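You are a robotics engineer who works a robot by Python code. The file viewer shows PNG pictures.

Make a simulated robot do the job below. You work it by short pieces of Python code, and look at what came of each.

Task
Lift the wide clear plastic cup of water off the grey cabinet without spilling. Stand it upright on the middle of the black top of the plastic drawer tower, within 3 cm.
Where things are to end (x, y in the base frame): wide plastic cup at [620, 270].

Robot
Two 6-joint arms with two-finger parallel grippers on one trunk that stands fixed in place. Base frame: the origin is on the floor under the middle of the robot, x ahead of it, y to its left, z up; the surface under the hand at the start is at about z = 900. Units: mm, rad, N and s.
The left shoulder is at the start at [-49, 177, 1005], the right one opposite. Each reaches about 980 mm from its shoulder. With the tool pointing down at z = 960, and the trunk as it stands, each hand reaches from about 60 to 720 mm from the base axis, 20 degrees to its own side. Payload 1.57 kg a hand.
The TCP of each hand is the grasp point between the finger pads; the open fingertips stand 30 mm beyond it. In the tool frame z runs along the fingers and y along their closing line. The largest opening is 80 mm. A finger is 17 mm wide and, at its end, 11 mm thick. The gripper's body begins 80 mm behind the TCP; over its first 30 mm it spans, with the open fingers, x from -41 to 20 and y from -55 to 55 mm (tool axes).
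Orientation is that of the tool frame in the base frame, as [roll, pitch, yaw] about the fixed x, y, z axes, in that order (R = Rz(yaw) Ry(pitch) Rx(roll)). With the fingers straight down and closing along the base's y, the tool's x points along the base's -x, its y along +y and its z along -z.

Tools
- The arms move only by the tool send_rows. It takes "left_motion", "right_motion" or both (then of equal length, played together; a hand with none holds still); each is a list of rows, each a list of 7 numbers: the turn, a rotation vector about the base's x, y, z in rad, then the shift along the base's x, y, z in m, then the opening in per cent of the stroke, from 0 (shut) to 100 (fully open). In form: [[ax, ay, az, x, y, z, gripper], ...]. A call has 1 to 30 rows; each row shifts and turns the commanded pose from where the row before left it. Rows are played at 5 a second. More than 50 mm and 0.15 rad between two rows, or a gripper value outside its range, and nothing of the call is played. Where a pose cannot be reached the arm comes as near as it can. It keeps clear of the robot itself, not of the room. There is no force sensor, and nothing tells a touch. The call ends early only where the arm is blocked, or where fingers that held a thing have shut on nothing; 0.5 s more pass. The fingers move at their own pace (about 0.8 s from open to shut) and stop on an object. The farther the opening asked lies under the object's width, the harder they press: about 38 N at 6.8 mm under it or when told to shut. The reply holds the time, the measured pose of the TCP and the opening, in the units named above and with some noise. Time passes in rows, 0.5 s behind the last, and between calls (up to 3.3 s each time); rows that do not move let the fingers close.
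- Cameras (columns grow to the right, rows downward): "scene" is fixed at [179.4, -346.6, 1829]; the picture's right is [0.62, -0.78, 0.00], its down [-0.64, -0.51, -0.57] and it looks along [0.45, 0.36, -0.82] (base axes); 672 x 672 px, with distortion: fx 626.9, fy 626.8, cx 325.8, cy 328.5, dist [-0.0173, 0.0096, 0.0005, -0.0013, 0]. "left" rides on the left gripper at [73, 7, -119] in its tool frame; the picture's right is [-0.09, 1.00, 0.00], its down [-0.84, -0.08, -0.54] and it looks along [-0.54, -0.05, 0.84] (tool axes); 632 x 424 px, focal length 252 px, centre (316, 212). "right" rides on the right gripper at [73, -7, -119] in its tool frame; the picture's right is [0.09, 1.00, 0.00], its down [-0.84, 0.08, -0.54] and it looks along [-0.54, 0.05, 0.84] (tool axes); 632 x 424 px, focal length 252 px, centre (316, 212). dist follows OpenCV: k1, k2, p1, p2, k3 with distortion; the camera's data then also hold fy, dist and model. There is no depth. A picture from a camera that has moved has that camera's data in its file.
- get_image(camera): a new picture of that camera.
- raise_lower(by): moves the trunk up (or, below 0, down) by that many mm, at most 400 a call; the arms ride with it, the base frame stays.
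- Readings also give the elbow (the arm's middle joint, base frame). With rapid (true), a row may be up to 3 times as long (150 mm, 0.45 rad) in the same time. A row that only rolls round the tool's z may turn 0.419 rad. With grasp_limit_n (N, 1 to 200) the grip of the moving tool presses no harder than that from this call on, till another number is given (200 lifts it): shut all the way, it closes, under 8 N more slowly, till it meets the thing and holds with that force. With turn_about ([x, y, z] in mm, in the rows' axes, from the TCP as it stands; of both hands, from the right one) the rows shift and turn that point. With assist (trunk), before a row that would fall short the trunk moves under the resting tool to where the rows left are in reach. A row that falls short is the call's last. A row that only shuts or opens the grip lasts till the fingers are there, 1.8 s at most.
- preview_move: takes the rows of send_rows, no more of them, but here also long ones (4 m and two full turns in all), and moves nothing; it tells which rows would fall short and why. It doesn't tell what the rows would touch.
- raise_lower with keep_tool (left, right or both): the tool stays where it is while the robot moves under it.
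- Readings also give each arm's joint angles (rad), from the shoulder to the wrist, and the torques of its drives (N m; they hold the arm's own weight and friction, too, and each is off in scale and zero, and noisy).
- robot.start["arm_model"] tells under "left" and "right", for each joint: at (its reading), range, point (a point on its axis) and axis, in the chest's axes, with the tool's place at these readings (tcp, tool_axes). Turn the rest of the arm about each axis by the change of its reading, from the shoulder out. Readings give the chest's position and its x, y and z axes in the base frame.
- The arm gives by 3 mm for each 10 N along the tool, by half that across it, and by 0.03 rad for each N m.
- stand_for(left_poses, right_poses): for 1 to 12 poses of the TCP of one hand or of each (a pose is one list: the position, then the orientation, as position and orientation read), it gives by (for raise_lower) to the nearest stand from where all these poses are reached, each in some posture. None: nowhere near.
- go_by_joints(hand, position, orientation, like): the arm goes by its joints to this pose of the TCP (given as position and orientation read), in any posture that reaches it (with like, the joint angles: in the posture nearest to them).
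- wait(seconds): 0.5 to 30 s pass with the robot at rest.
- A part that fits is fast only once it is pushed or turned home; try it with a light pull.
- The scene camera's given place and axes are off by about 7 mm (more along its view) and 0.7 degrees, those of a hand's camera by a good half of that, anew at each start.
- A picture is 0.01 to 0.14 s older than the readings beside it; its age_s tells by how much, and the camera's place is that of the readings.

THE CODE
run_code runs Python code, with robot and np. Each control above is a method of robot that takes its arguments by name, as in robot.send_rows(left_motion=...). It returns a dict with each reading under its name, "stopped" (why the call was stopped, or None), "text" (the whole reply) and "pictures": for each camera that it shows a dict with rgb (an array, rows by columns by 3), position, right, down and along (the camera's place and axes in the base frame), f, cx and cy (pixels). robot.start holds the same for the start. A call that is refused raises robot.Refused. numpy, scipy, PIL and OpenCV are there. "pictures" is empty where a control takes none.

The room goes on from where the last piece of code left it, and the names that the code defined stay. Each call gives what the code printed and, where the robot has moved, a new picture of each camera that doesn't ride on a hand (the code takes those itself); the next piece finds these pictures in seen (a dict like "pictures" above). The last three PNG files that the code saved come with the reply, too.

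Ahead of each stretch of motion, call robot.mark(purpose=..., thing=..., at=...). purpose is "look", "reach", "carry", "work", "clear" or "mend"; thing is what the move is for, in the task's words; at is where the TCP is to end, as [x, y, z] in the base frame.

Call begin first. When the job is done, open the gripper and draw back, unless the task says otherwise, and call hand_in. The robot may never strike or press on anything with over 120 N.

Request:
begin()

```text
The code runs in /workdir/runs/start0.
clock: 0.0
left_position: [396.4, 119.7, 1215.0]
left_orientation: [3.142, 0.001, 3.141]
left_finger_gap: 80.1
left_joint angles: [-0.147, 0.016, 0.0, 1.108, -0.019, 1.442, 0.147]
left_joint torques: [-1.06, -11.79, 0.17, -10.32, -0.02, -0.06, -0.05]
left_elbow: [1.5, 175.1, 1345.0]
right_position: [526.0, -204.6, 1227.8]
right_orientation: [3.141, 0.002, -3.142]
right_finger_gap: 80.4
right_joint angles: [0.056, 0.611, 0.0, 0.745, 0.007, 1.44, -0.056]
right_joint torques: [-0.37, -21.09, 0.0, -9.25, -0.27, 0.22, 0.23]
right_elbow: [184.0, -186.2, 1257.8]
trunk travel left (down, up): [-286.0, 41.0]
chest position: [-78.5, 0.4, 1008.8]
chest axes: [[0.9914, -0.0004, -0.1307], [0.0004, 1.0, 0.0], [0.1307, -0.0001, 0.9914]]
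at 0 s; pictures: scene
```

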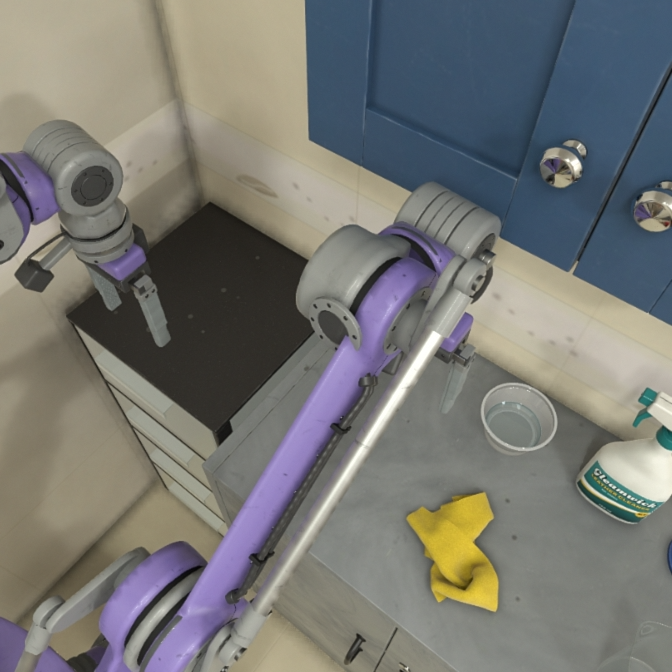

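```python
from PIL import Image
import json
print(robot.start.keys())
print(robot.start['arm_model'])
P={}
for c in ['scene','left','right']:
    r=robot.get_image(camera=c)
    p=r['pictures'][c]; P[c]=p
    print({k:v for k,v in p.items() if k!='rgb'})
    im=Image.fromarray(p['rgb']); im=im.resize((im.width*2,im.height*2),Image.LANCZOS); im.save(c+'0.png')
print(r['text'])
```

```text
dict_keys(['stopped', 'text', 'clock', 'left_position', 'left_orientation', 'left_finger_gap', 'left_joint angles', 'left_joint torques', 'left_elbow', 'right_position', 'right_orientation', 'right_finger_gap', 'right_joint angles', 'right_joint torques', 'right_elbow', 'trunk travel left (down, up)', 'chest position', 'chest axes', 'pictures', 'arm_model'])
{'left': {'at': [-0.14643, 0.01606, 0.0, 1.10846, -0.0192, 1.44112, 0.14731], 'range': [[-2.25147, 2.25147], [-0.90757, 1.46608], [0.0, 0.0], [0.48869, 2.9147], [-2.86234, 2.86234], [-2.00713, 2.00713], [-3.00197, 3.00197]], 'point': [[30.0, 176.6, -161.9], [30.0, 176.6, 0.0], [31.6, 176.3, 102.9], [35.4, 175.8, 343.2], [315.9, 134.4, 484.5], [414.9, 119.8, 484.5], [423.4, 119.8, 420.0]], 'axis': [[0.0, 0.0, 1.0], [0.0, 0.0, 0.0], [0.0, 0.0, 0.0], [0.0, 0.0, 0.0], [-0.9893, 0.1459, 0.0], [0.1459, 0.9891, 0.0192], [-0.1307, 0.0, 0.9914]], 'slides': [False, False, False, False, False, False, False], 'tcp': [443.6, 119.8, 266.3], 'tool_axes': [[-0.9914, 0.0004, -0.1307], [0.0004, 1.0, 0.0001], [0.1307, 0.0, -0.9914]]}, 'right': {'at': [0.05498, 0.61156, 0.0, 0.74595, 0.00733, 1.43902, -0.05498], 'range': [[-2.25147, 2.25147], [-0.90757, 1.46608], [0.0, 0.0], [0.48869, 2.9147], [-2.86234, 2.86234], [-2.00713, 2.00713], [-3.00197, 3.00197]], 'point': [[30.0, -176.6, -161.9], [30.0, -176.6, 0.0], [89.0, -179.8, 84.3], [226.8, -187.4, 281.0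], [441.4, -199.2, 513.7], [541.3, -204.7, 513.7], [549.8, -204.7, 449.2]], 'axis': [[0.0, 0.0, -1.0], [0.0, 0.0, 0.0], [0.0, 0.0, 0.0], [0.0, 0.0, 0.0], [0.9985, -0.055, 0.0], [0.055, 0.9985, 0.0073], [0.1315, 0.0001, -0.9913]], 'slides': [False, False, False, False, False, False, False], 'tcp': [570.2, -204.7, 295.6], 'tool_axes': [[-0.9913, 0.0005, -0.1315], [0.0004, 1.0, 0.0001], [0.1315, 0.0001, -0.9913]]}}
{'position': array([ 179.4, -346.6, 1829. ]), 'right': array([ 0.6203, -0.7844,  0.    ]), 'down': array([-0.642 , -0.5077, -0.5746]), 'along': array([ 0.4507,  0.3564, -0.8184]), 'f': 626.9, 'cx': 325.8, 'cy': 328.5, 'fy': 626.8, 'dist': array([-0.0173,  0.0096,  0.0005, -0.0013,  0.    ]), 'model': 'radial', 'age_s': 0.053}
{'position': array([ 323.2,  126.9, 1334.3]), 'right': array([9.380e-02, 9.956e-01, 8.000e-04]), 'down': array([ 0.8358, -0.0792,  0.5433]), 'along': array([ 0.541 , -0.0502, -0.8395]), 'f': 252.3, 'cx': 316.0, 'cy': 212.0, 'age_s': 0.047}
{'position': array([ 452.5, -212.6, 1347.8]), 'right': array([-8.95e-02,  9.96e-01,  1.00e-04]), 'down': array([0.8365, 0.0751, 0.5428]), 'along': array([ 0.5406,  0.0486, -0.8399]), 'f': 252.3, 'cx': 316.0, 'cy': 212.0, 'age_s': 0.039}
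taken
at 0 s; pictures: scene0.png, left0.png, right0.png
```

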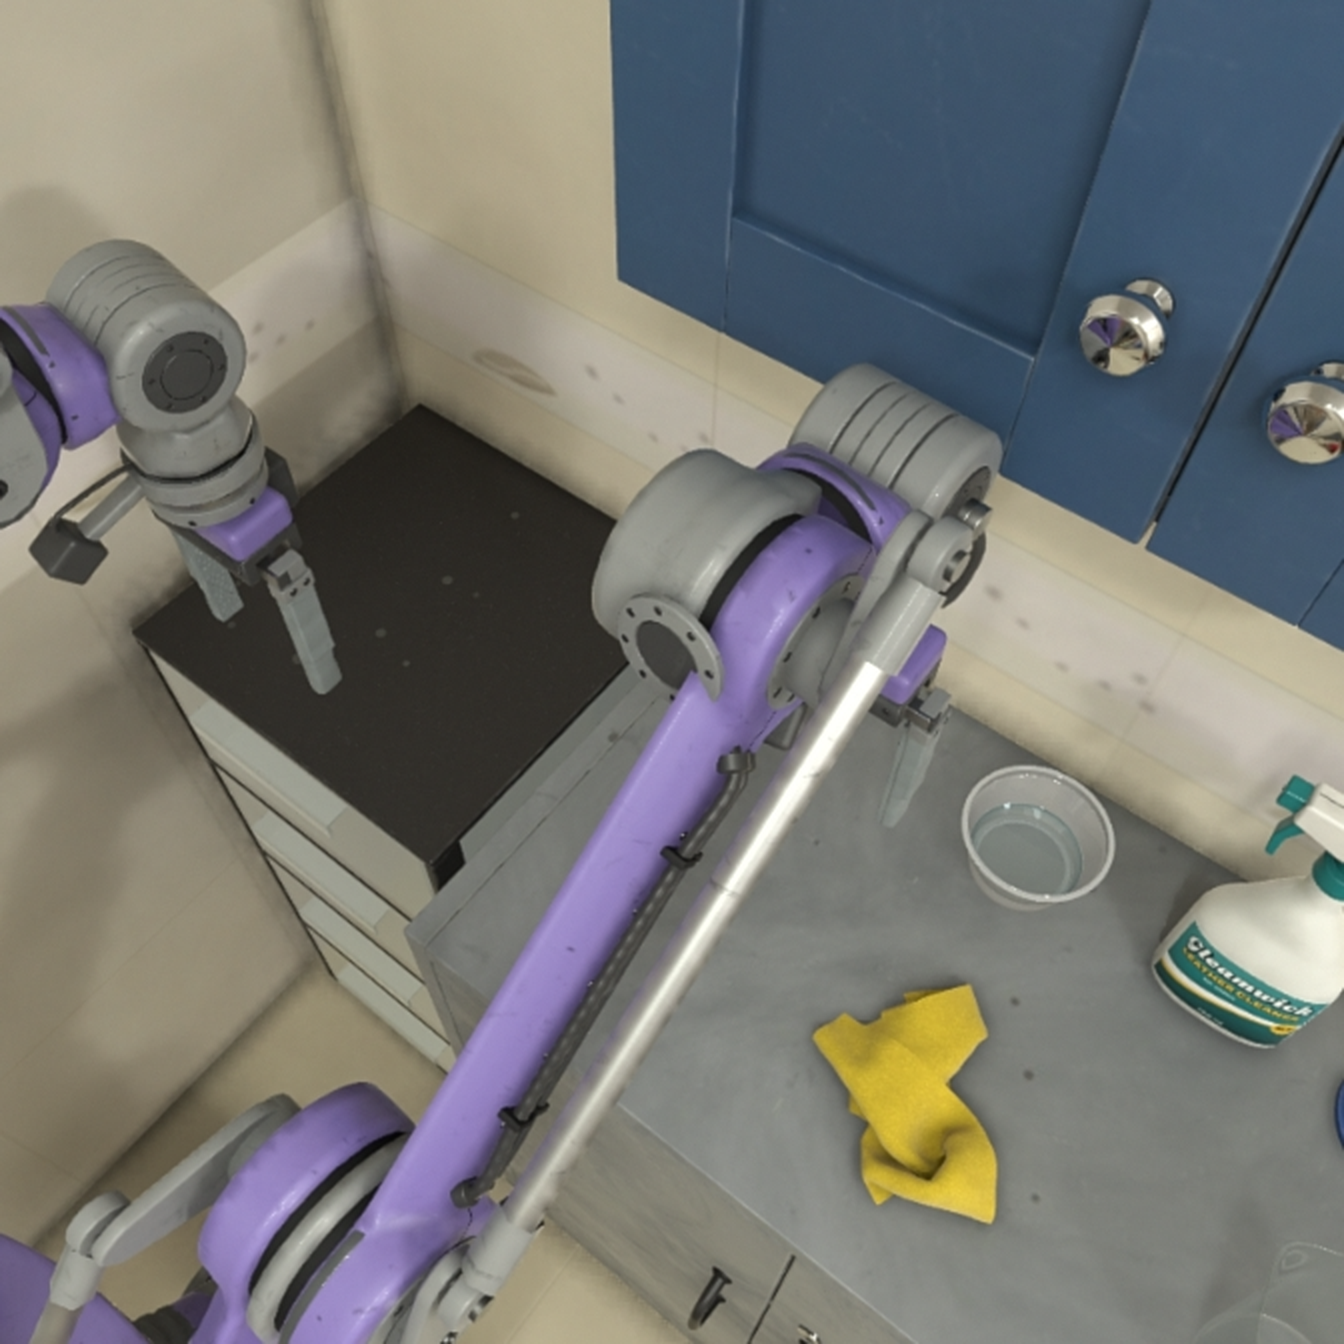

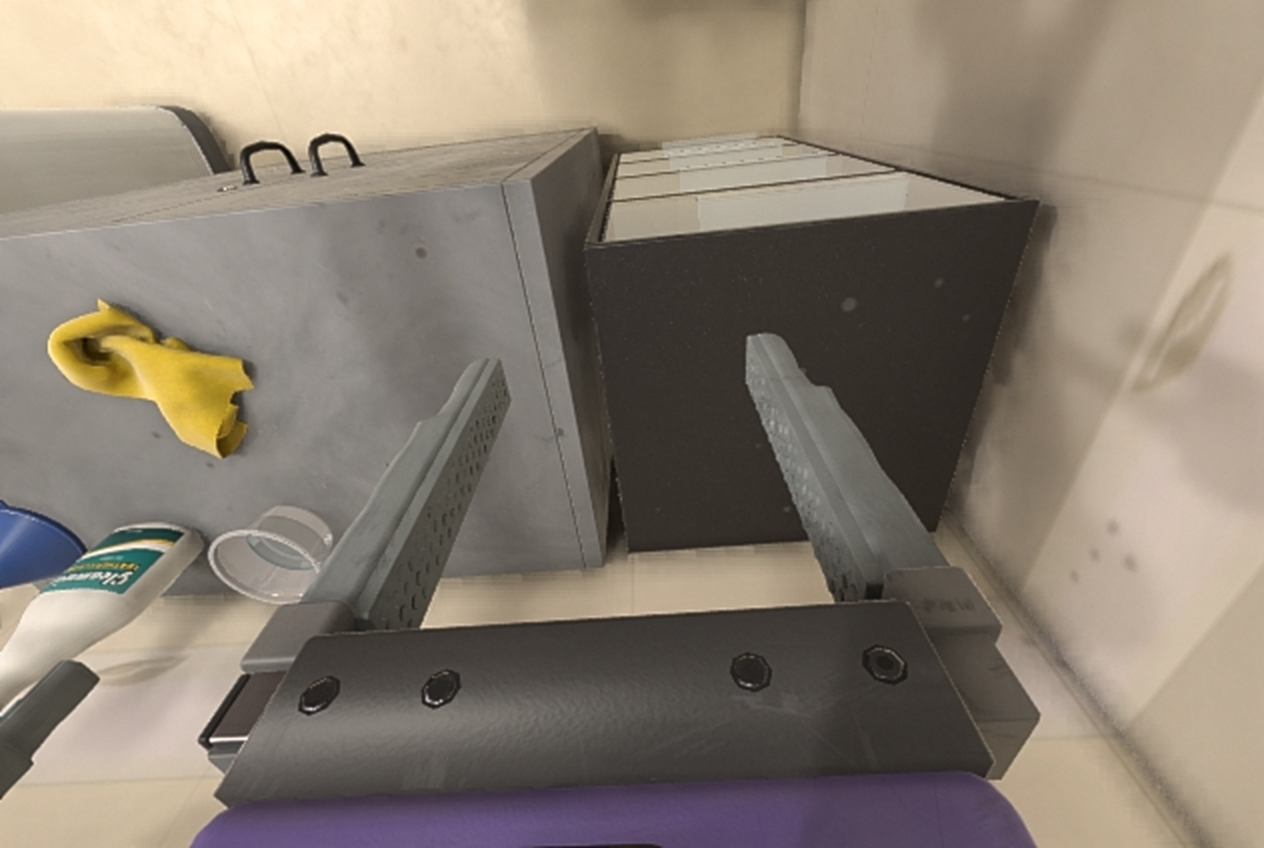

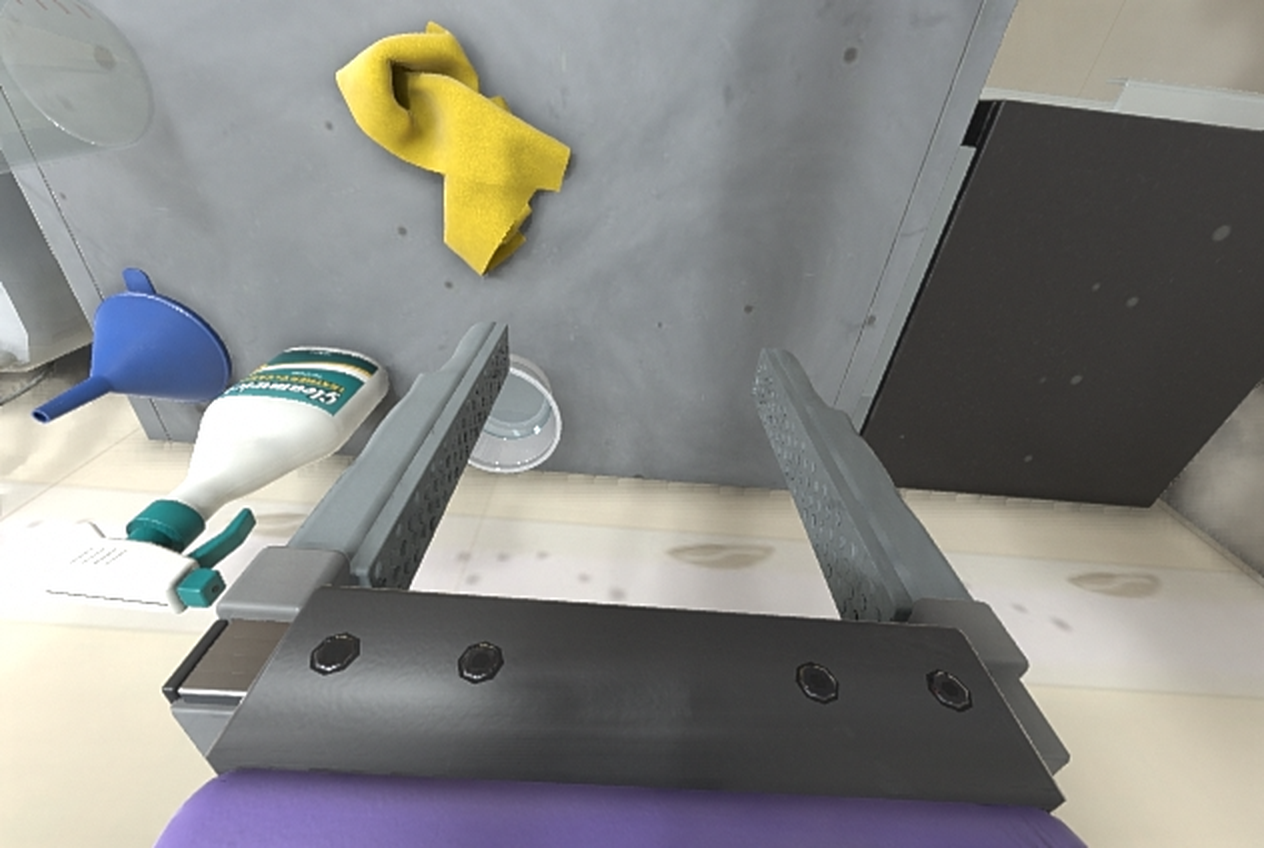

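```python
import cv2
from scipy.spatial.transform import Rotation as Rot
from scipy.optimize import least_squares
def ray(p,u,v):
    if 'dist' in p and p['dist'] is not None:
        K=np.array([[p['f'],0,p['cx']],[0,p['fy'],p['cy']],[0,0,1]])
        x,y=cv2.undistortPoints(np.array([[[u,v]]],float),K,np.array(p['dist']))[0,0]
    else:
        x=(u-p['cx'])/p['f'];y=(v-p['cy'])/p['f']
    d=x*np.array(p['right'])+y*np.array(p['down'])+np.array(p['along'])
    return np.array(p['position'],float),d/np.linalg.norm(d)
def proj(p,X):
    X=np.atleast_2d(X)-p['position']
    c=np.stack([X@p['right'],X@p['down'],X@p['along']],1)
    x=c[:,0]/c[:,2];y=c[:,1]/c[:,2]
    if 'dist' in p:
        k1,k2,p1,p2,k3=p['dist'];r2=x*x+y*y
        s=1+k1*r2+k2*r2**2+k3*r2**3
        x,y=x*s+2*p1*x*y+p2*(r2+2*x*x),y*s+p1*(r2+2*y*y)+2*p2*x*y
    return np.stack([p['f']*x+p['cx'],p.get('fy',p['f'])*y+p['cy']],1)
def onz(p,u,v,z):
    o,d=ray(p,u,v);return o+d*(z-o[2])/d[2]
def tri(obs):
    A=np.zeros((3,3));b=np.zeros(3);R=[]
    for p,u,v in obs:
        o,d=ray(p,u,v);M=np.eye(3)-np.outer(d,d);A+=M;b+=M@o;R.append((o,M))
    X=np.linalg.solve(A,b)
    return X.round(1),[round(float(np.linalg.norm(M@(X-o))),1) for o,M in R]
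def crop(p,box,s,name):
    im=Image.fromarray(p['rgb']).crop(box);im=im.resize((im.width*s,im.height*s),Image.BICUBIC);im.save(name);return im
S,L,R_=P['scene'],P['left'],P['right']
h=lambda p,u,v:(p,u/2-.25,v/2-.25)
print('tower near right',tri([h(S,430,864),h(L,586,248),h(R_,1002,100)]))
print('tower near left',tri([h(S,134,631),h(L,1039,200)]))
print('tower far left',tri([h(S,420,404),h(L,936,531),h(R_,1150,506)]))
print('cab near left',tri([h(S,407,929),h(L,531,180)]))
print('spot tower',tri([h(S,381,633),h(L,849,304),h(R_,1221,233)]))
print('spot cab',tri([h(S,1029,1075),h(L,156,435),h(R_,402,231)]))
print('spot cab2',tri([h(S,1015,1001),h(L,209,465),h(R_,449,285)]))
print('spot cab3',tri([h(L,420,253),h(R_,850,55)]))
crop(S,(465,365,575,475),10,'a.png');crop(L,(90,235,190,315),11,'b.png');crop(R_,(215,160,305,250),11,'c.png')
```

```text
tower near right (array([426.8,  77.7, 879.6]), [4.7, 2.7, 2.7])
tower near left (array([408.3, 407.9, 949.1]), [2.2, 2.2])
tower far left (array([815.5, 468.7, 875. ]), [6.5, 3.7, 4.1])
cab near left (array([367.3,  44.7, 905.6]), [1.5, 1.5])
spot tower (array([515.9, 282.7, 908.9]), [42.8, 30.8, 13.5])
spot cab (array([ 566.8, -394.1,  901.5]), [2.0, 3.1, 4.9])
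spot cab2 (array([ 609. , -359.1,  902.8]), [2.5, 2.5, 4.7])
spot cab3 (array([413.8, -60. , 902.6]), [1.1, 1.1])
at 0 s; pictures: a.png, b.png, c.png
```

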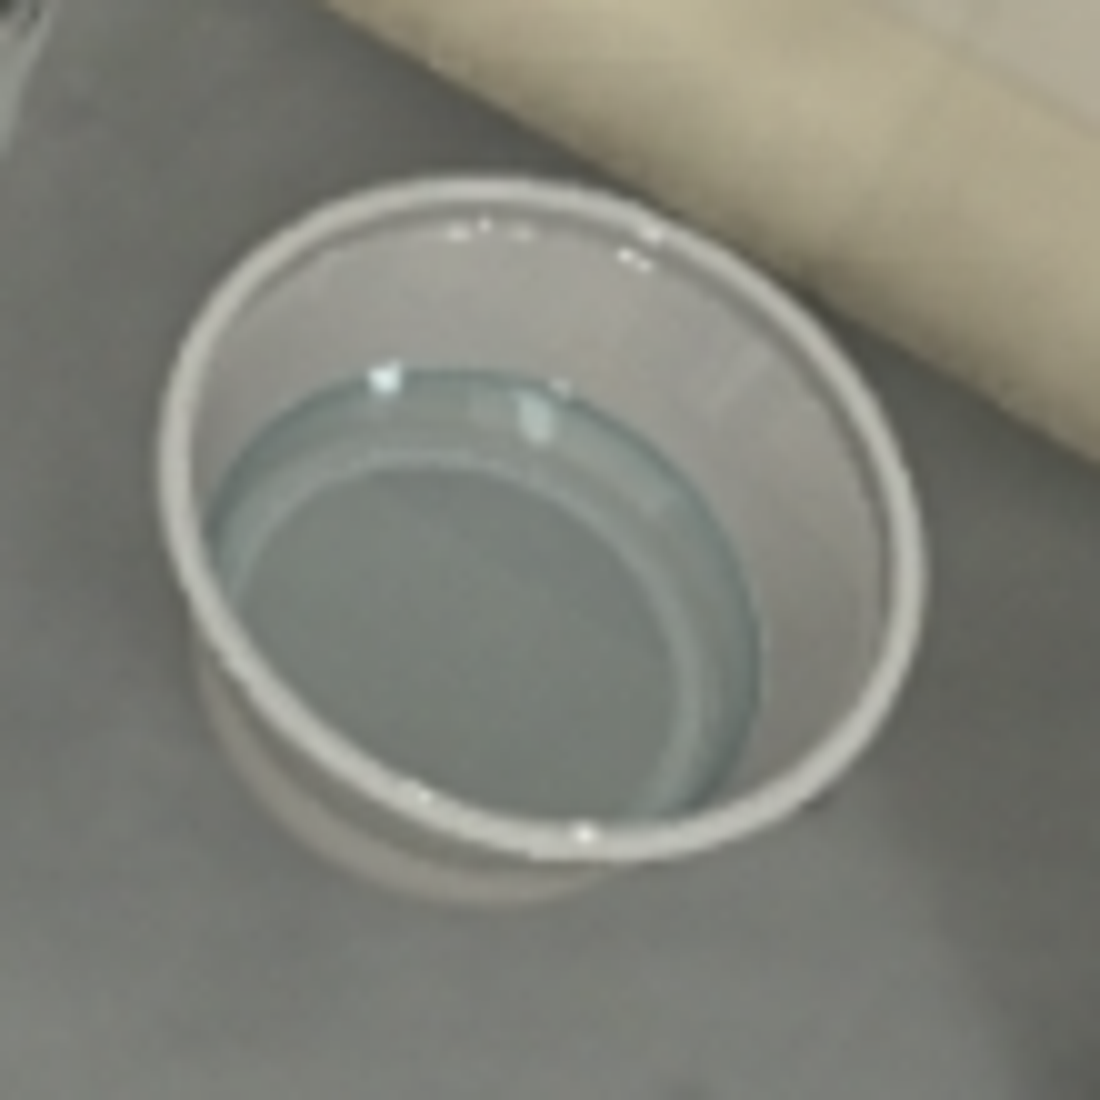

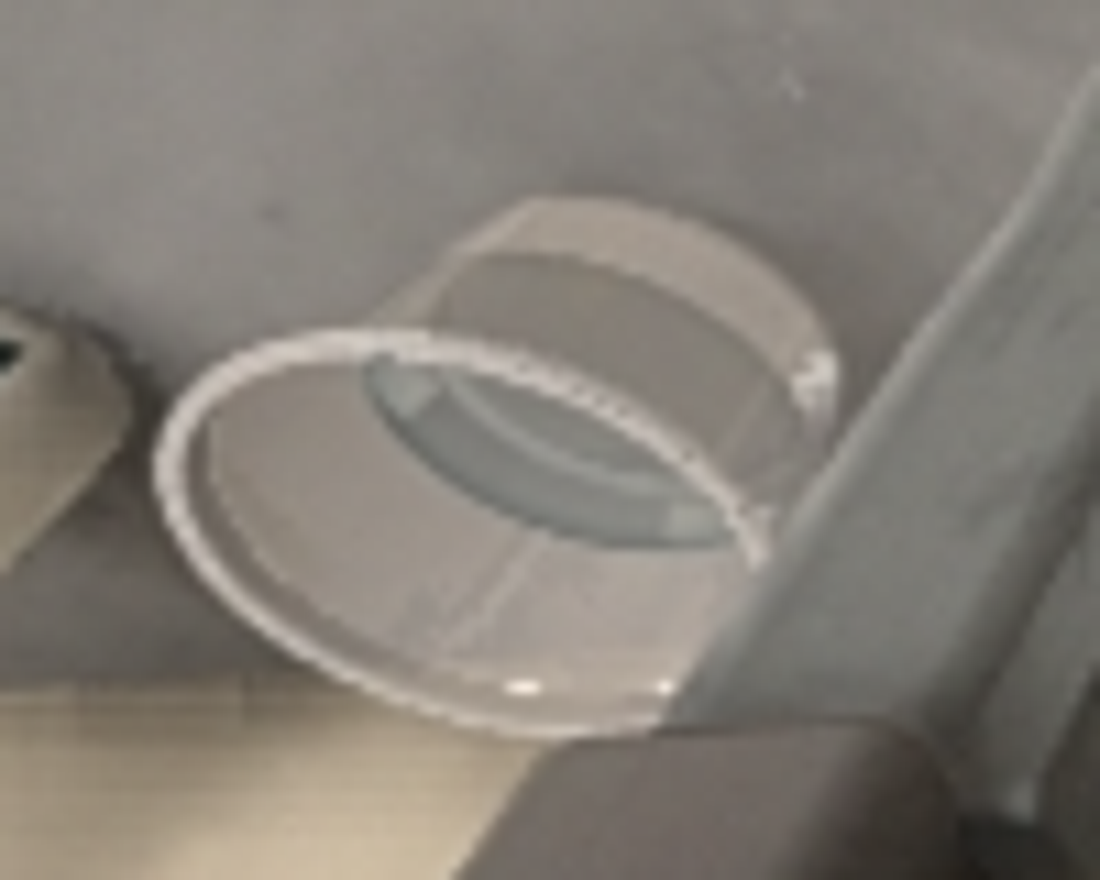

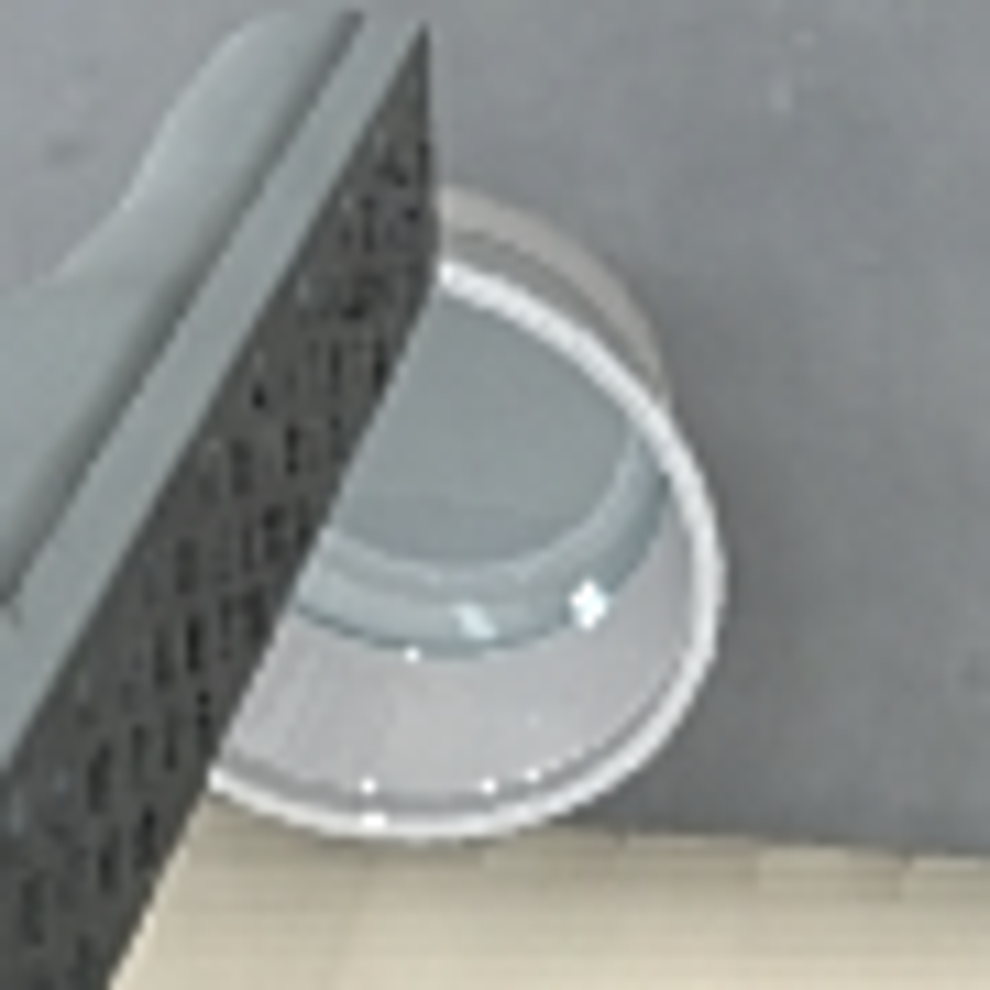

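```python
def cp(pts,box,s): return [((u+.5)/s-.5+box[0],(v+.5)/s-.5+box[1]) for u,v in pts]
bS,bL,bR=(465,365),(90,235),(215,160)
rimS=cp([(480,187),(600,205),(700,250),(800,325),(870,425),(910,570),(885,690),(810,785),(700,838),(620,848),(500,830),(380,778),(280,705),(205,605),(173,460),(200,340),(280,250),(370,205)],bS,10)
rimL=cp([(167,470),(200,395),(280,352),(370,340),(480,357),(600,405),(700,475),(755,545),(640,728),(560,735),(450,716),(330,668),(230,590),(185,530)],bL,11)
rimR=cp([(450,275),(540,318),(630,395),(690,490),(710,590),(685,690),(610,775),(510,820),(400,832),(300,815),(225,782)],bR,11)
baseS=cp([(200,690),(240,780),(320,855),(400,893),(490,907),(580,885)],bS,10)
baseL=cp([(540,198),(600,196),(680,215),(760,262),(820,330)],bL,11)
baseR=cp([(450,185),(530,212),(600,270),(650,345)],bR,11)
watS=cp([(215,520),(290,415),(420,367),(560,390),(680,475),(750,590),(760,680),(730,780)],bS,10)
watL=cp([(365,380),(410,460),(500,520),(620,548),(710,545),(480,252),(560,252),(650,280),(740,340),(800,415)],bL,11)
watR=cp([(300,618),(370,648),(450,657),(540,638),(620,585),(670,500)],bR,11)
def fitcirc(sets,x0,fixz=None):
    def res(x):
        z=x[2] if fixz is None else fixz
        out=[]
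        for p,pts in sets:
            for u,v in pts:
                X=onz(p,u,v,z);out.append(np.hypot(X[0]-x[0],X[1]-x[1])-x[3])
        return out
    r=least_squares(res,x0);return r.x.round(1),np.std(r.fun).round(2)
print('rim',fitcirc([(S,rimS),(L,rimL),(R_,rimR)],[700,-330,960,55]))
print('rim LR',fitcirc([(L,rimL),(R_,rimR)],[700,-330,960,55]))
print('base',fitcirc([(S,baseS),(L,baseL),(R_,baseR)],[710,-330,900,40]))
print('water',fitcirc([(S,watS),(L,watL),(R_,watR)],[710,-330,920,45]))
for p,a,b,w in [(S,rimS,baseS,watS),(L,rimL,baseL,watL),(R_,rimR,baseR,watR)]:
    for z in (960,970,980): print(z,fitcirc([(p,a)],[700,-330,960,55],z))
    print('b',fitcirc([(p,b)],[720,-330,900,40],901))
crop(S,(40,180,340,480),4,'a.png');crop(L,(280,80,540,290),5,'b.png');crop(R_,(412,30,632,270),5,'c.png')
```

```text
rim (array([ 711.9, -306.3,  962.1,   55.3]), np.float64(2.54))
rim LR (array([ 713.9, -311.7,  958. ,   55.6]), np.float64(1.51))
base (array([ 707.5, -305.5,  903.2,   35.9]), np.float64(1.88))
water (array([ 710.8, -306.8,  925. ,   43.9]), np.float64(2.65))
960 (array([ 714.5, -303.9,  922.4,   56.6]), np.float64(0.36))
970 (array([ 708.4, -304.4, 2193.7,   55.9]), np.float64(0.36))
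980 (array([ 702.2, -304.9,  950.3,   55.3]), np.float64(0.36))
b (array([ 713.3, -303.3,  897.7,   39.8]), np.float64(0.12))
960 (array([ 713.4, -308.3,  960. ,   56. ]), np.float64(0.61))
970 (array([ 703. , -296.7,  960. ,   54.5]), np.float64(0.6))
980 (array([ 692.6, -285.1,  969.6,   53. ]), np.float64(0.58))
b (array([ 712.3, -308.9,  900.6,   38.7]), np.float64(0.27))
960 (array([ 710.3, -313.6,  960.2,   56.3]), np.float64(0.31))
970 (array([ 703.7, -311. ,  960. ,   54.8]), np.float64(0.3))
980 (array([ 697. , -308.4,  960. ,   53.4]), np.float64(0.29))
b (array([ 711.9, -316.9,  900. ,   43.6]), np.float64(0.25))
at 0 s; pictures: a.png, b.png, c.png
```

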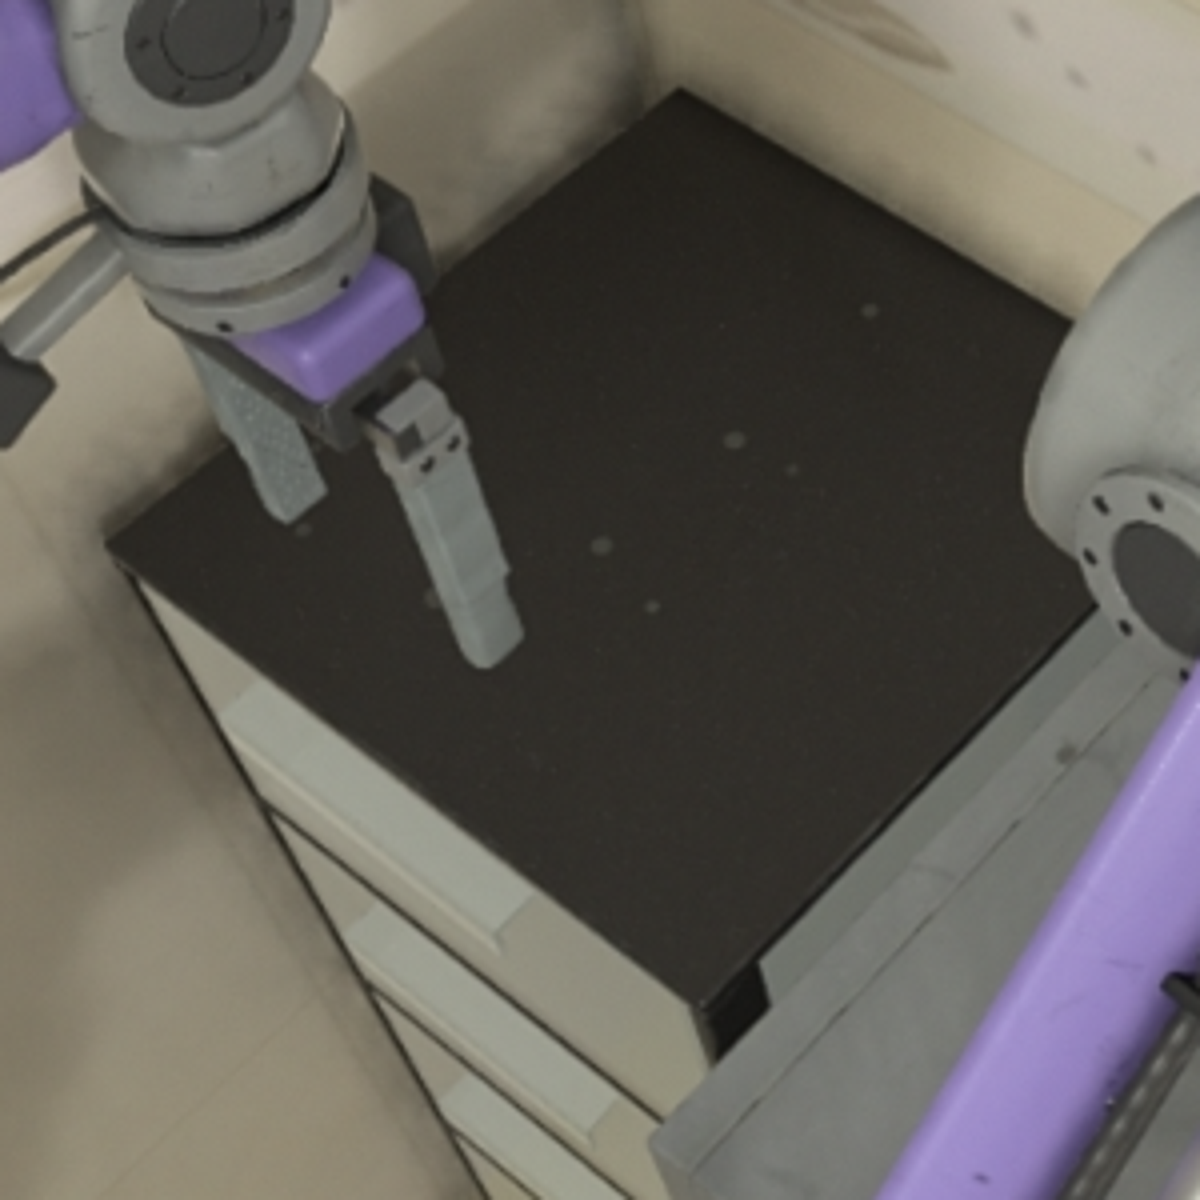

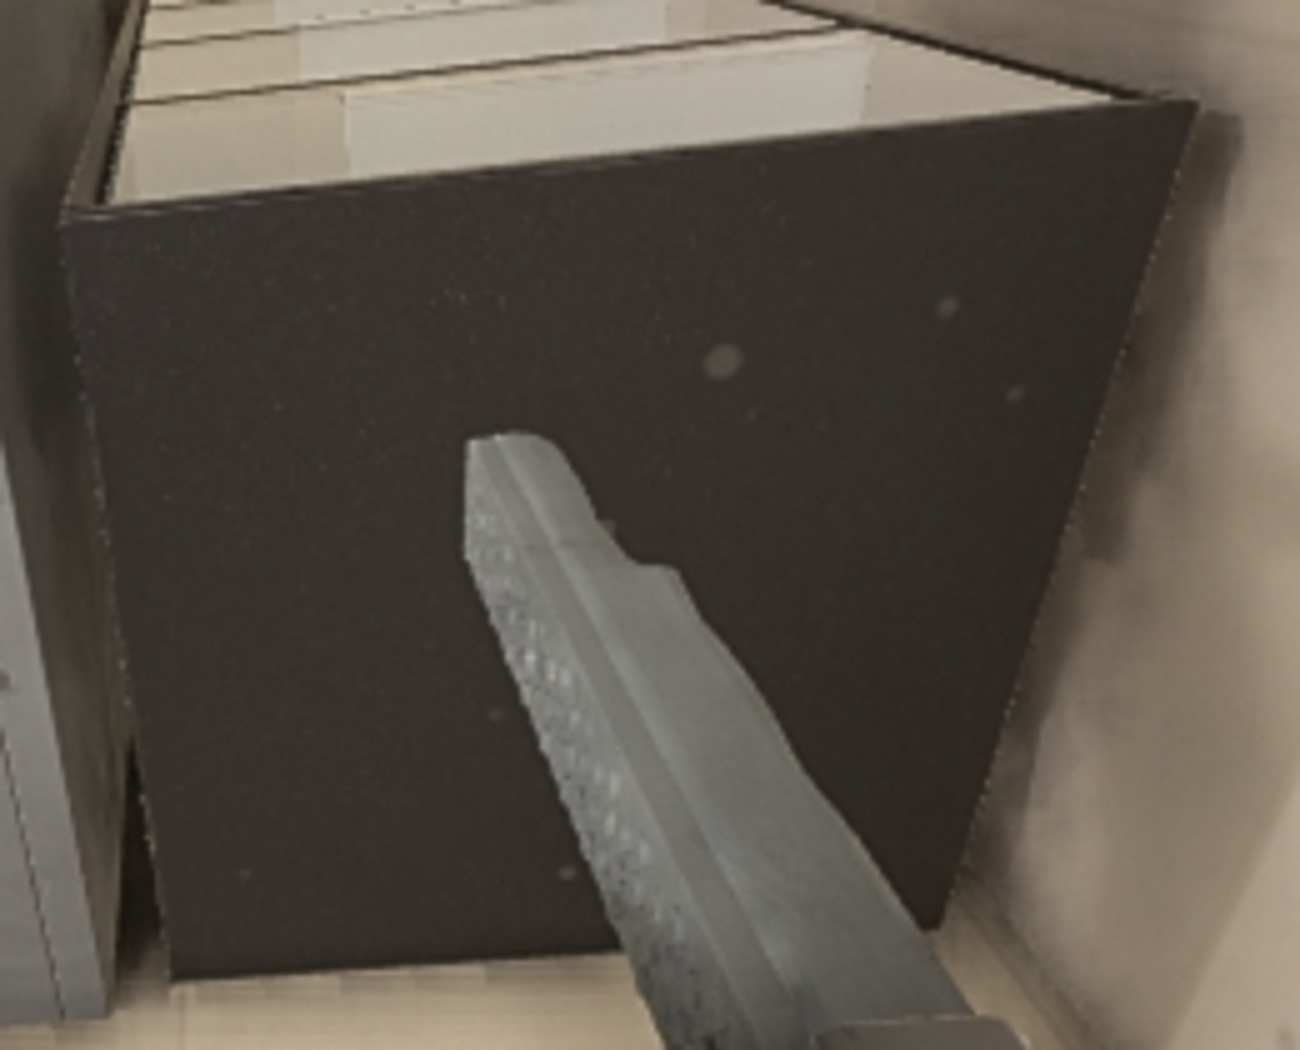

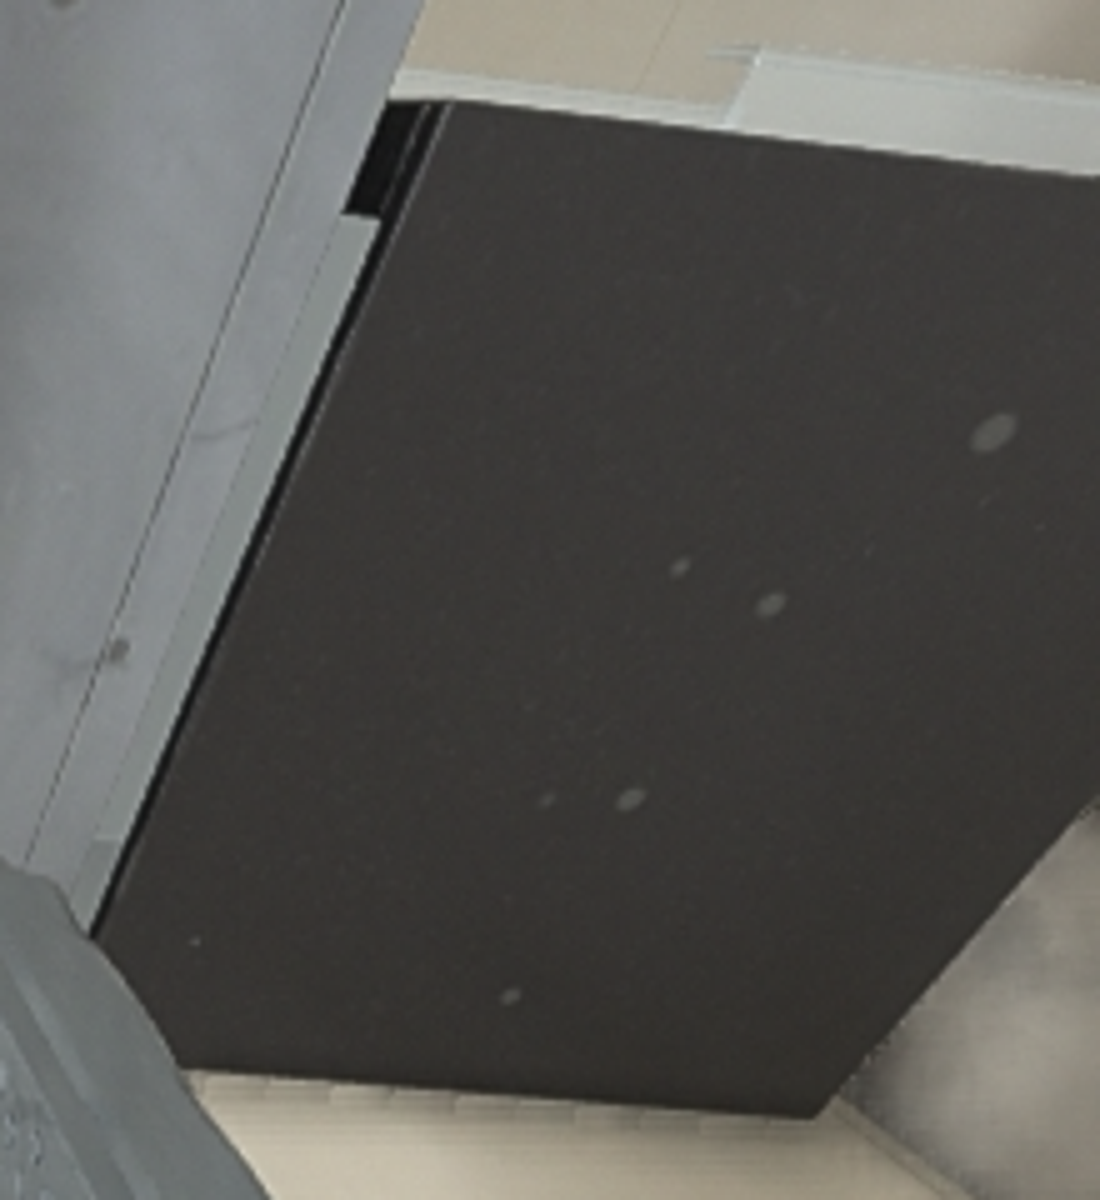

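```python
def c1(u,v,box,s): return ((u+.5)/s-.5+box[0],(v+.5)/s-.5+box[1])
sS=lambda u,v:('S',)+c1(u,v,(40,180),4); sL=lambda u,v:('L',)+c1(u,v,(280,80),5); sR=lambda u,v:('R',)+c1(u,v,(412,30),5)
H=lambda n,u,v:(n,u/2-.25,v/2-.25)
tow=[[sS(704,1008),sL(62,222),sR(454,101)],[sS(106,545),sL(1198,102)],[sS(680,87),sL(940,928),sR(817,1116)],
     [sS(433,599),sL(723,361),sR(993,433)],[sS(601,546),sR(770,604)],[sS(652,606),sR(681,567)],[sS(734,440),sR(630,799)],
     [sS(792,469),sL(497,714),sR(546,799)],[sS(869,310),sL(567,873),sR(511,996)],[sS(303,529),sL(947,306)],[sL(243,874),sR(195,942)]]
cab=[[sS(650,1140),H('L',531,180)],[H('S',1029,1075),H('L',156,435),H('R',402,231)],[H('S',1015,1001),H('L',209,465),H('R',449,285)],
     [H('L',420,253),H('R',850,55)],[sS(1066,754),H('L',560,432),sR(118,651)],[H('S',1036,1197),H('R',329,126)],[H('S',817,842),H('R',660,325)]]
cams={'S':S,'L':L,'R':R_}
def adj(p,d):
    # d in the camera's own axes: shift mm, turn rad
    M=np.stack([p['right'],p['down'],p['along']],1)
    q=dict(p);q['position']=p['position']+M@d[:3]
    M2=M@Rot.from_rotvec(d[3:]).as_matrix()
    q['right'],q['down'],q['along']=M2.T
    return q
def circ_res(p,pts,c,r):
    out=[]
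    for u,v in pts:
        X=onz(p,u,v,c[2]);dd=X[:2]-c[:2];n=dd/np.linalg.norm(dd)
        Y=np.r_[c[:2]+n*r,c[2]];a=proj(p,Y)[0];t=proj(p,Y+np.r_[-n[1],n[0],0])[0]-a;t/=np.linalg.norm(t)
        e=np.array([u,v])-a;out.append(t[0]*e[1]-t[1]*e[0])
    return np.array(out)
x0=np.r_[np.zeros(18),877,901,712,-308,961,55.5,39,925,44]
pts0=[onz(cams[o[0][0]],o[0][1],o[0][2],877)[:2] for o in tow]+[onz(cams[o[0][0]],o[0][1],o[0][2],901)[:2] for o in cab]
x0=np.r_[x0,np.ravel(pts0)]
def res(x):
    C={n:adj(cams[n],x[6*i:6*i+6]) for i,n in enumerate('SLR')}
    o=[x[0:3]/[4,4,7],x[3:6]/.008,x[6:9]/2.5,x[9:12]/.005,x[12:15]/2.5,x[15:18]/.005]
    Q=x[28:].reshape(-1,2)
    for i,ob in enumerate(tow+cab):
        X=np.r_[Q[i],x[18] if i<len(tow) else x[19]]
        for n,u,v in ob:o.append((proj(C[n],X)[0]-[u,v])/.5)
    for n,a,b,w in [('S',rimS,baseS,watS),('L',rimL,baseL,watL),('R',rimR,baseR,watR)]:
        o.append(circ_res(C[n],a,x[20:23],x[23])/.6)
        o.append(circ_res(C[n],b,np.r_[x[20:22],x[19]],x[24])/.8)
        o.append(circ_res(C[n],w,np.r_[x[20:22],x[25]],x[26])/.8)
    return np.concatenate(o)
x0=np.r_[x0[:27],0,x0[27:]]
r=least_squares(res,x0,x_scale='jac');x=r.x
np.set_printoptions(suppress=True,precision=3,linewidth=150)
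print(x[:18].reshape(3,6));print(x[18:27],np.std(r.fun))
cov=np.linalg.pinv(r.jac.T@r.jac);print(np.sqrt(np.diag(cov))[18:27])
D={n:x[6*i:6*i+6].copy() for i,n in enumerate('SLR')};C={n:adj(cams[n],D[n]) for n in 'SLR'}
Q=x[28:].reshape(-1,2);print(Q[:3],onz(C['L'],*sL(172,980)[1:],x[18]), 'mid',(Q[0]+Q[2])/2)
print('nozzle',tri([h(C['S'],1292,795),h(C['R'],208,588)]))
print('bottle base',onz(C['S'],577,487,901),onz(C['S'],637,523,901))
print('cloth', tri([h(C['S'],971,986),h(C['L'],223,457),h(C['R'],484,275)]))
for u,v in [(309,140),(573,271),(561,167)]:
    o,d=ray(C['S'],u,v);print([ (o+d*(X-o[0])/d[0]).round() for X in (580,620,660,700,740)])
xBA=x.copy()
```

```text
[[ 2.174  0.295  4.619 -0.005  0.004  0.008]
 [ 0.409 -0.267 -2.699  0.001 -0.005  0.004]
 [-0.133 -0.082  1.82   0.001  0.002 -0.007]]
[ 880.439  900.6    709.096 -311.456  961.713   55.889   38.817  924.27    44.046] 0.4708346471141815
[4.523 4.154 3.598 2.971 3.862 0.51  0.753 4.16  0.54 ]
[[426.321  74.002]
 [426.697 457.501]
 [809.32  456.957]] [807.367  73.208 880.439] mid [617.82  265.479]
nozzle (array([ 707.9, -430.3, 1156. ]), [0.6, 0.6])
bottle base [ 691.591 -438.003  901.   ] [ 694.753 -532.886  901.   ]
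cloth (array([ 592.4, -330. ,  911.5]), [1.2, 0.7, 1.6])
[array([ 580.,  -17., 1415.]), array([ 620.,   17., 1374.]), array([ 660.,   50., 1333.]), array([ 700.,   83., 1292.]), array([ 740.,  116., 1250.])]
[array([ 580., -303., 1419.]), array([ 620., -298., 1378.]), array([ 660., -294., 1337.]), array([ 700., -289., 1297.]), array([ 740., -285., 1256.])]
[array([ 580., -261., 1510.]), array([ 620., -253., 1478.]), array([ 660., -244., 1446.]), array([ 700., -236., 1415.]), array([ 740., -227., 1383.])]
at 0 s; pictures: none, as the robot has not moved
```

```python
R0=Rot.from_matrix(np.diag([-1.,1,-1]))
def Rg(phi,th): return Rot.from_euler('z',phi,degrees=True)*Rot.from_euler('y',-th,degrees=True)*Rot.from_euler('z',-90,degrees=True)*R0
def pose(r,hand): return np.array(r[hand+'_position'],float),Rot.from_euler('xyz',r[hand+'_orientation'])
def rows_from(poses,grips):
    out=[]
    for (p0,r0),(p1,r1),g in zip(poses[:-1],poses[1:],grips):
        out.append([*map(float,(r1*r0.inv()).as_rotvec()),*map(float,(np.array(p1)-p0)/1000),float(g)])
    return out
pr,rr=pose(robot.start,'right');pl,rl=pose(robot.start,'left')
TH=18
cup=np.array([709.1,-311.4,961.5])
RG=Rg(0,TH);zt=RG.as_matrix()[:,2];print(RG.as_matrix())
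G=cup+[-55.5,0,0]-4*zt
pre=G-65*zt
u=np.array([np.cos(np.radians(25)),np.sin(np.radians(25)),0])
E=np.array([619,268,G[2]-20])-u*57
seq=[(pr,rr),(pre,RG),(G,RG),(G+[-10,0,50],RG),(E+[0,0,70],Rg(25,TH)),(E,Rg(25,TH))]
lp=np.array([270,320,1215.])
lseq=[(pl,rl)]+[(lp,rl)]*5
print(pre,G,E)
print(robot.preview_move(right_motion=rows_from(seq,[45,45,0,0,0]),left_motion=rows_from(lseq,[100]*5))['text'])
print(robot.preview_move(right_motion=rows_from(seq,[45,45,0,0,0]))['text'])
print(robot.stand_for(right_poses=[[*map(float,p),*map(float,r.as_euler('xyz'))] for p,r in seq[1:]])['text'])
```

```text
[[-0.     0.951  0.309]
 [ 1.     0.     0.   ]
 [-0.     0.309 -0.951]]
[ 632.278 -311.4   1027.123] [ 652.364 -311.4    965.304] [567.34  243.911 945.304]
every row is in reach
right hand would fall short: row 4, 5 (row 4: the arm would meet the other arm; short by 156.0 mm and 0.122 rad; no clear posture reaches the last pose from here; it does with the tool turned by [0.105, -0.244, 0.0] rad about the base axes; with assist the robot looks for a place from which the rows are in reach)
by: None
at 0 s; pictures: scene
```

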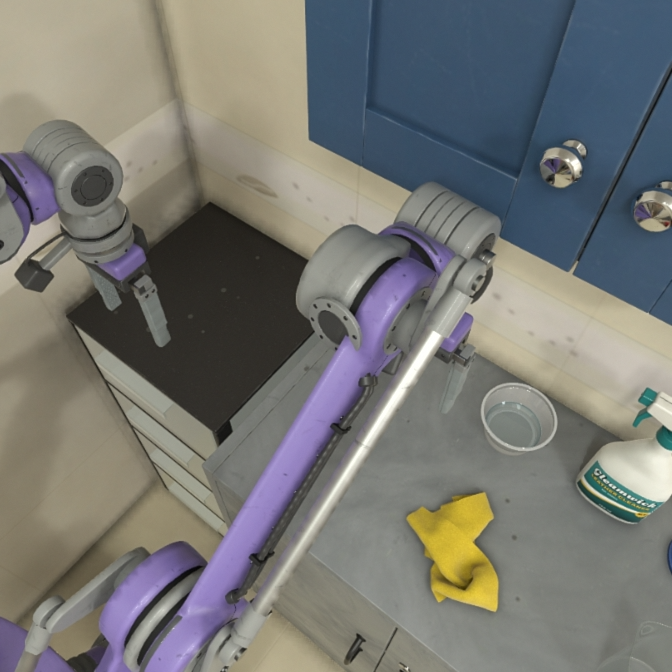

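```python
from scipy.spatial.transform import Slerp
def ease(n): return (1-np.cos(np.pi*np.arange(n+1)/n))/2
def line(a,b,n):
    sl=Slerp([0,1],Rot.concatenate([a[1],b[1]]))
    return [(a[0]+(b[0]-a[0])*s,sl(min(1,max(0,s)))) for s in ease(n)]
n=18
rrow=rows_from(line((pr,rr),(pre,RG),n),np.maximum(45,100-np.arange(1,n+1)*5.5))
lrow=rows_from(line((pl,rl),(lp,rl),n),[100]*n)
print(np.linalg.norm(np.array(rrow)[:,:3],axis=1).max())
robot.mark(purpose='reach',thing='wide clear plastic cup of water',at=[float(v) for v in G])
r1=robot.send_rows(right_motion=rrow,left_motion=lrow);print(r1['text'])
cmd=(pre.copy(),RG)
def snap(c,name,s=2):
    p=robot.get_image(camera=c)['pictures'][c]
    im=Image.fromarray(p['rgb']);im.resize((im.width*s,im.height*s),Image.LANCZOS).save(name);return p
R1=snap('right','a.png');L1=snap('left','b.png')
```

```text
0.1384387416138487
clock: 4.1
left_position: [269.7, 319.7, 1215.3]
left_orientation: [3.142, 0.001, 3.141]
left_finger_gap: 80.1
left_joint angles: [0.508, -0.264, 0.0, 1.127, 0.065, 1.456, -0.511]
left_joint torques: [-0.4, -6.31, 0.14, -9.93, -0.17, 0.0, -0.03]
left_elbow: [-82.0, 135.2, 1342.8]
right_position: [631.9, -311.0, 1026.4]
right_orientation: [2.83, 0.003, 1.569]
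right_finger_gap: 35.9
right_joint angles: [0.229, 0.538, 0.0, 1.524, 0.103, 1.14, 1.321]
right_joint torques: [0.68, -22.41, -0.78, -11.37, -0.23, -0.1, 0.09]
right_elbow: [160.4, -215.0, 1276.7]
left joints allow a turn about the tool's z of: [2.443, -3.491]
right joints allow a turn about the tool's z of: [1.571, -4.189]
trunk travel left (down, up): [-286.0, 41.0]
chest position: [-78.6, 0.4, 1008.8]
chest axes: [[0.9914, 0.0, -0.1305], [0.0, 1.0, 0.0], [0.1305, 0.0, 0.9914]]
at 4 s; pictures: scene, a.png, b.png
```

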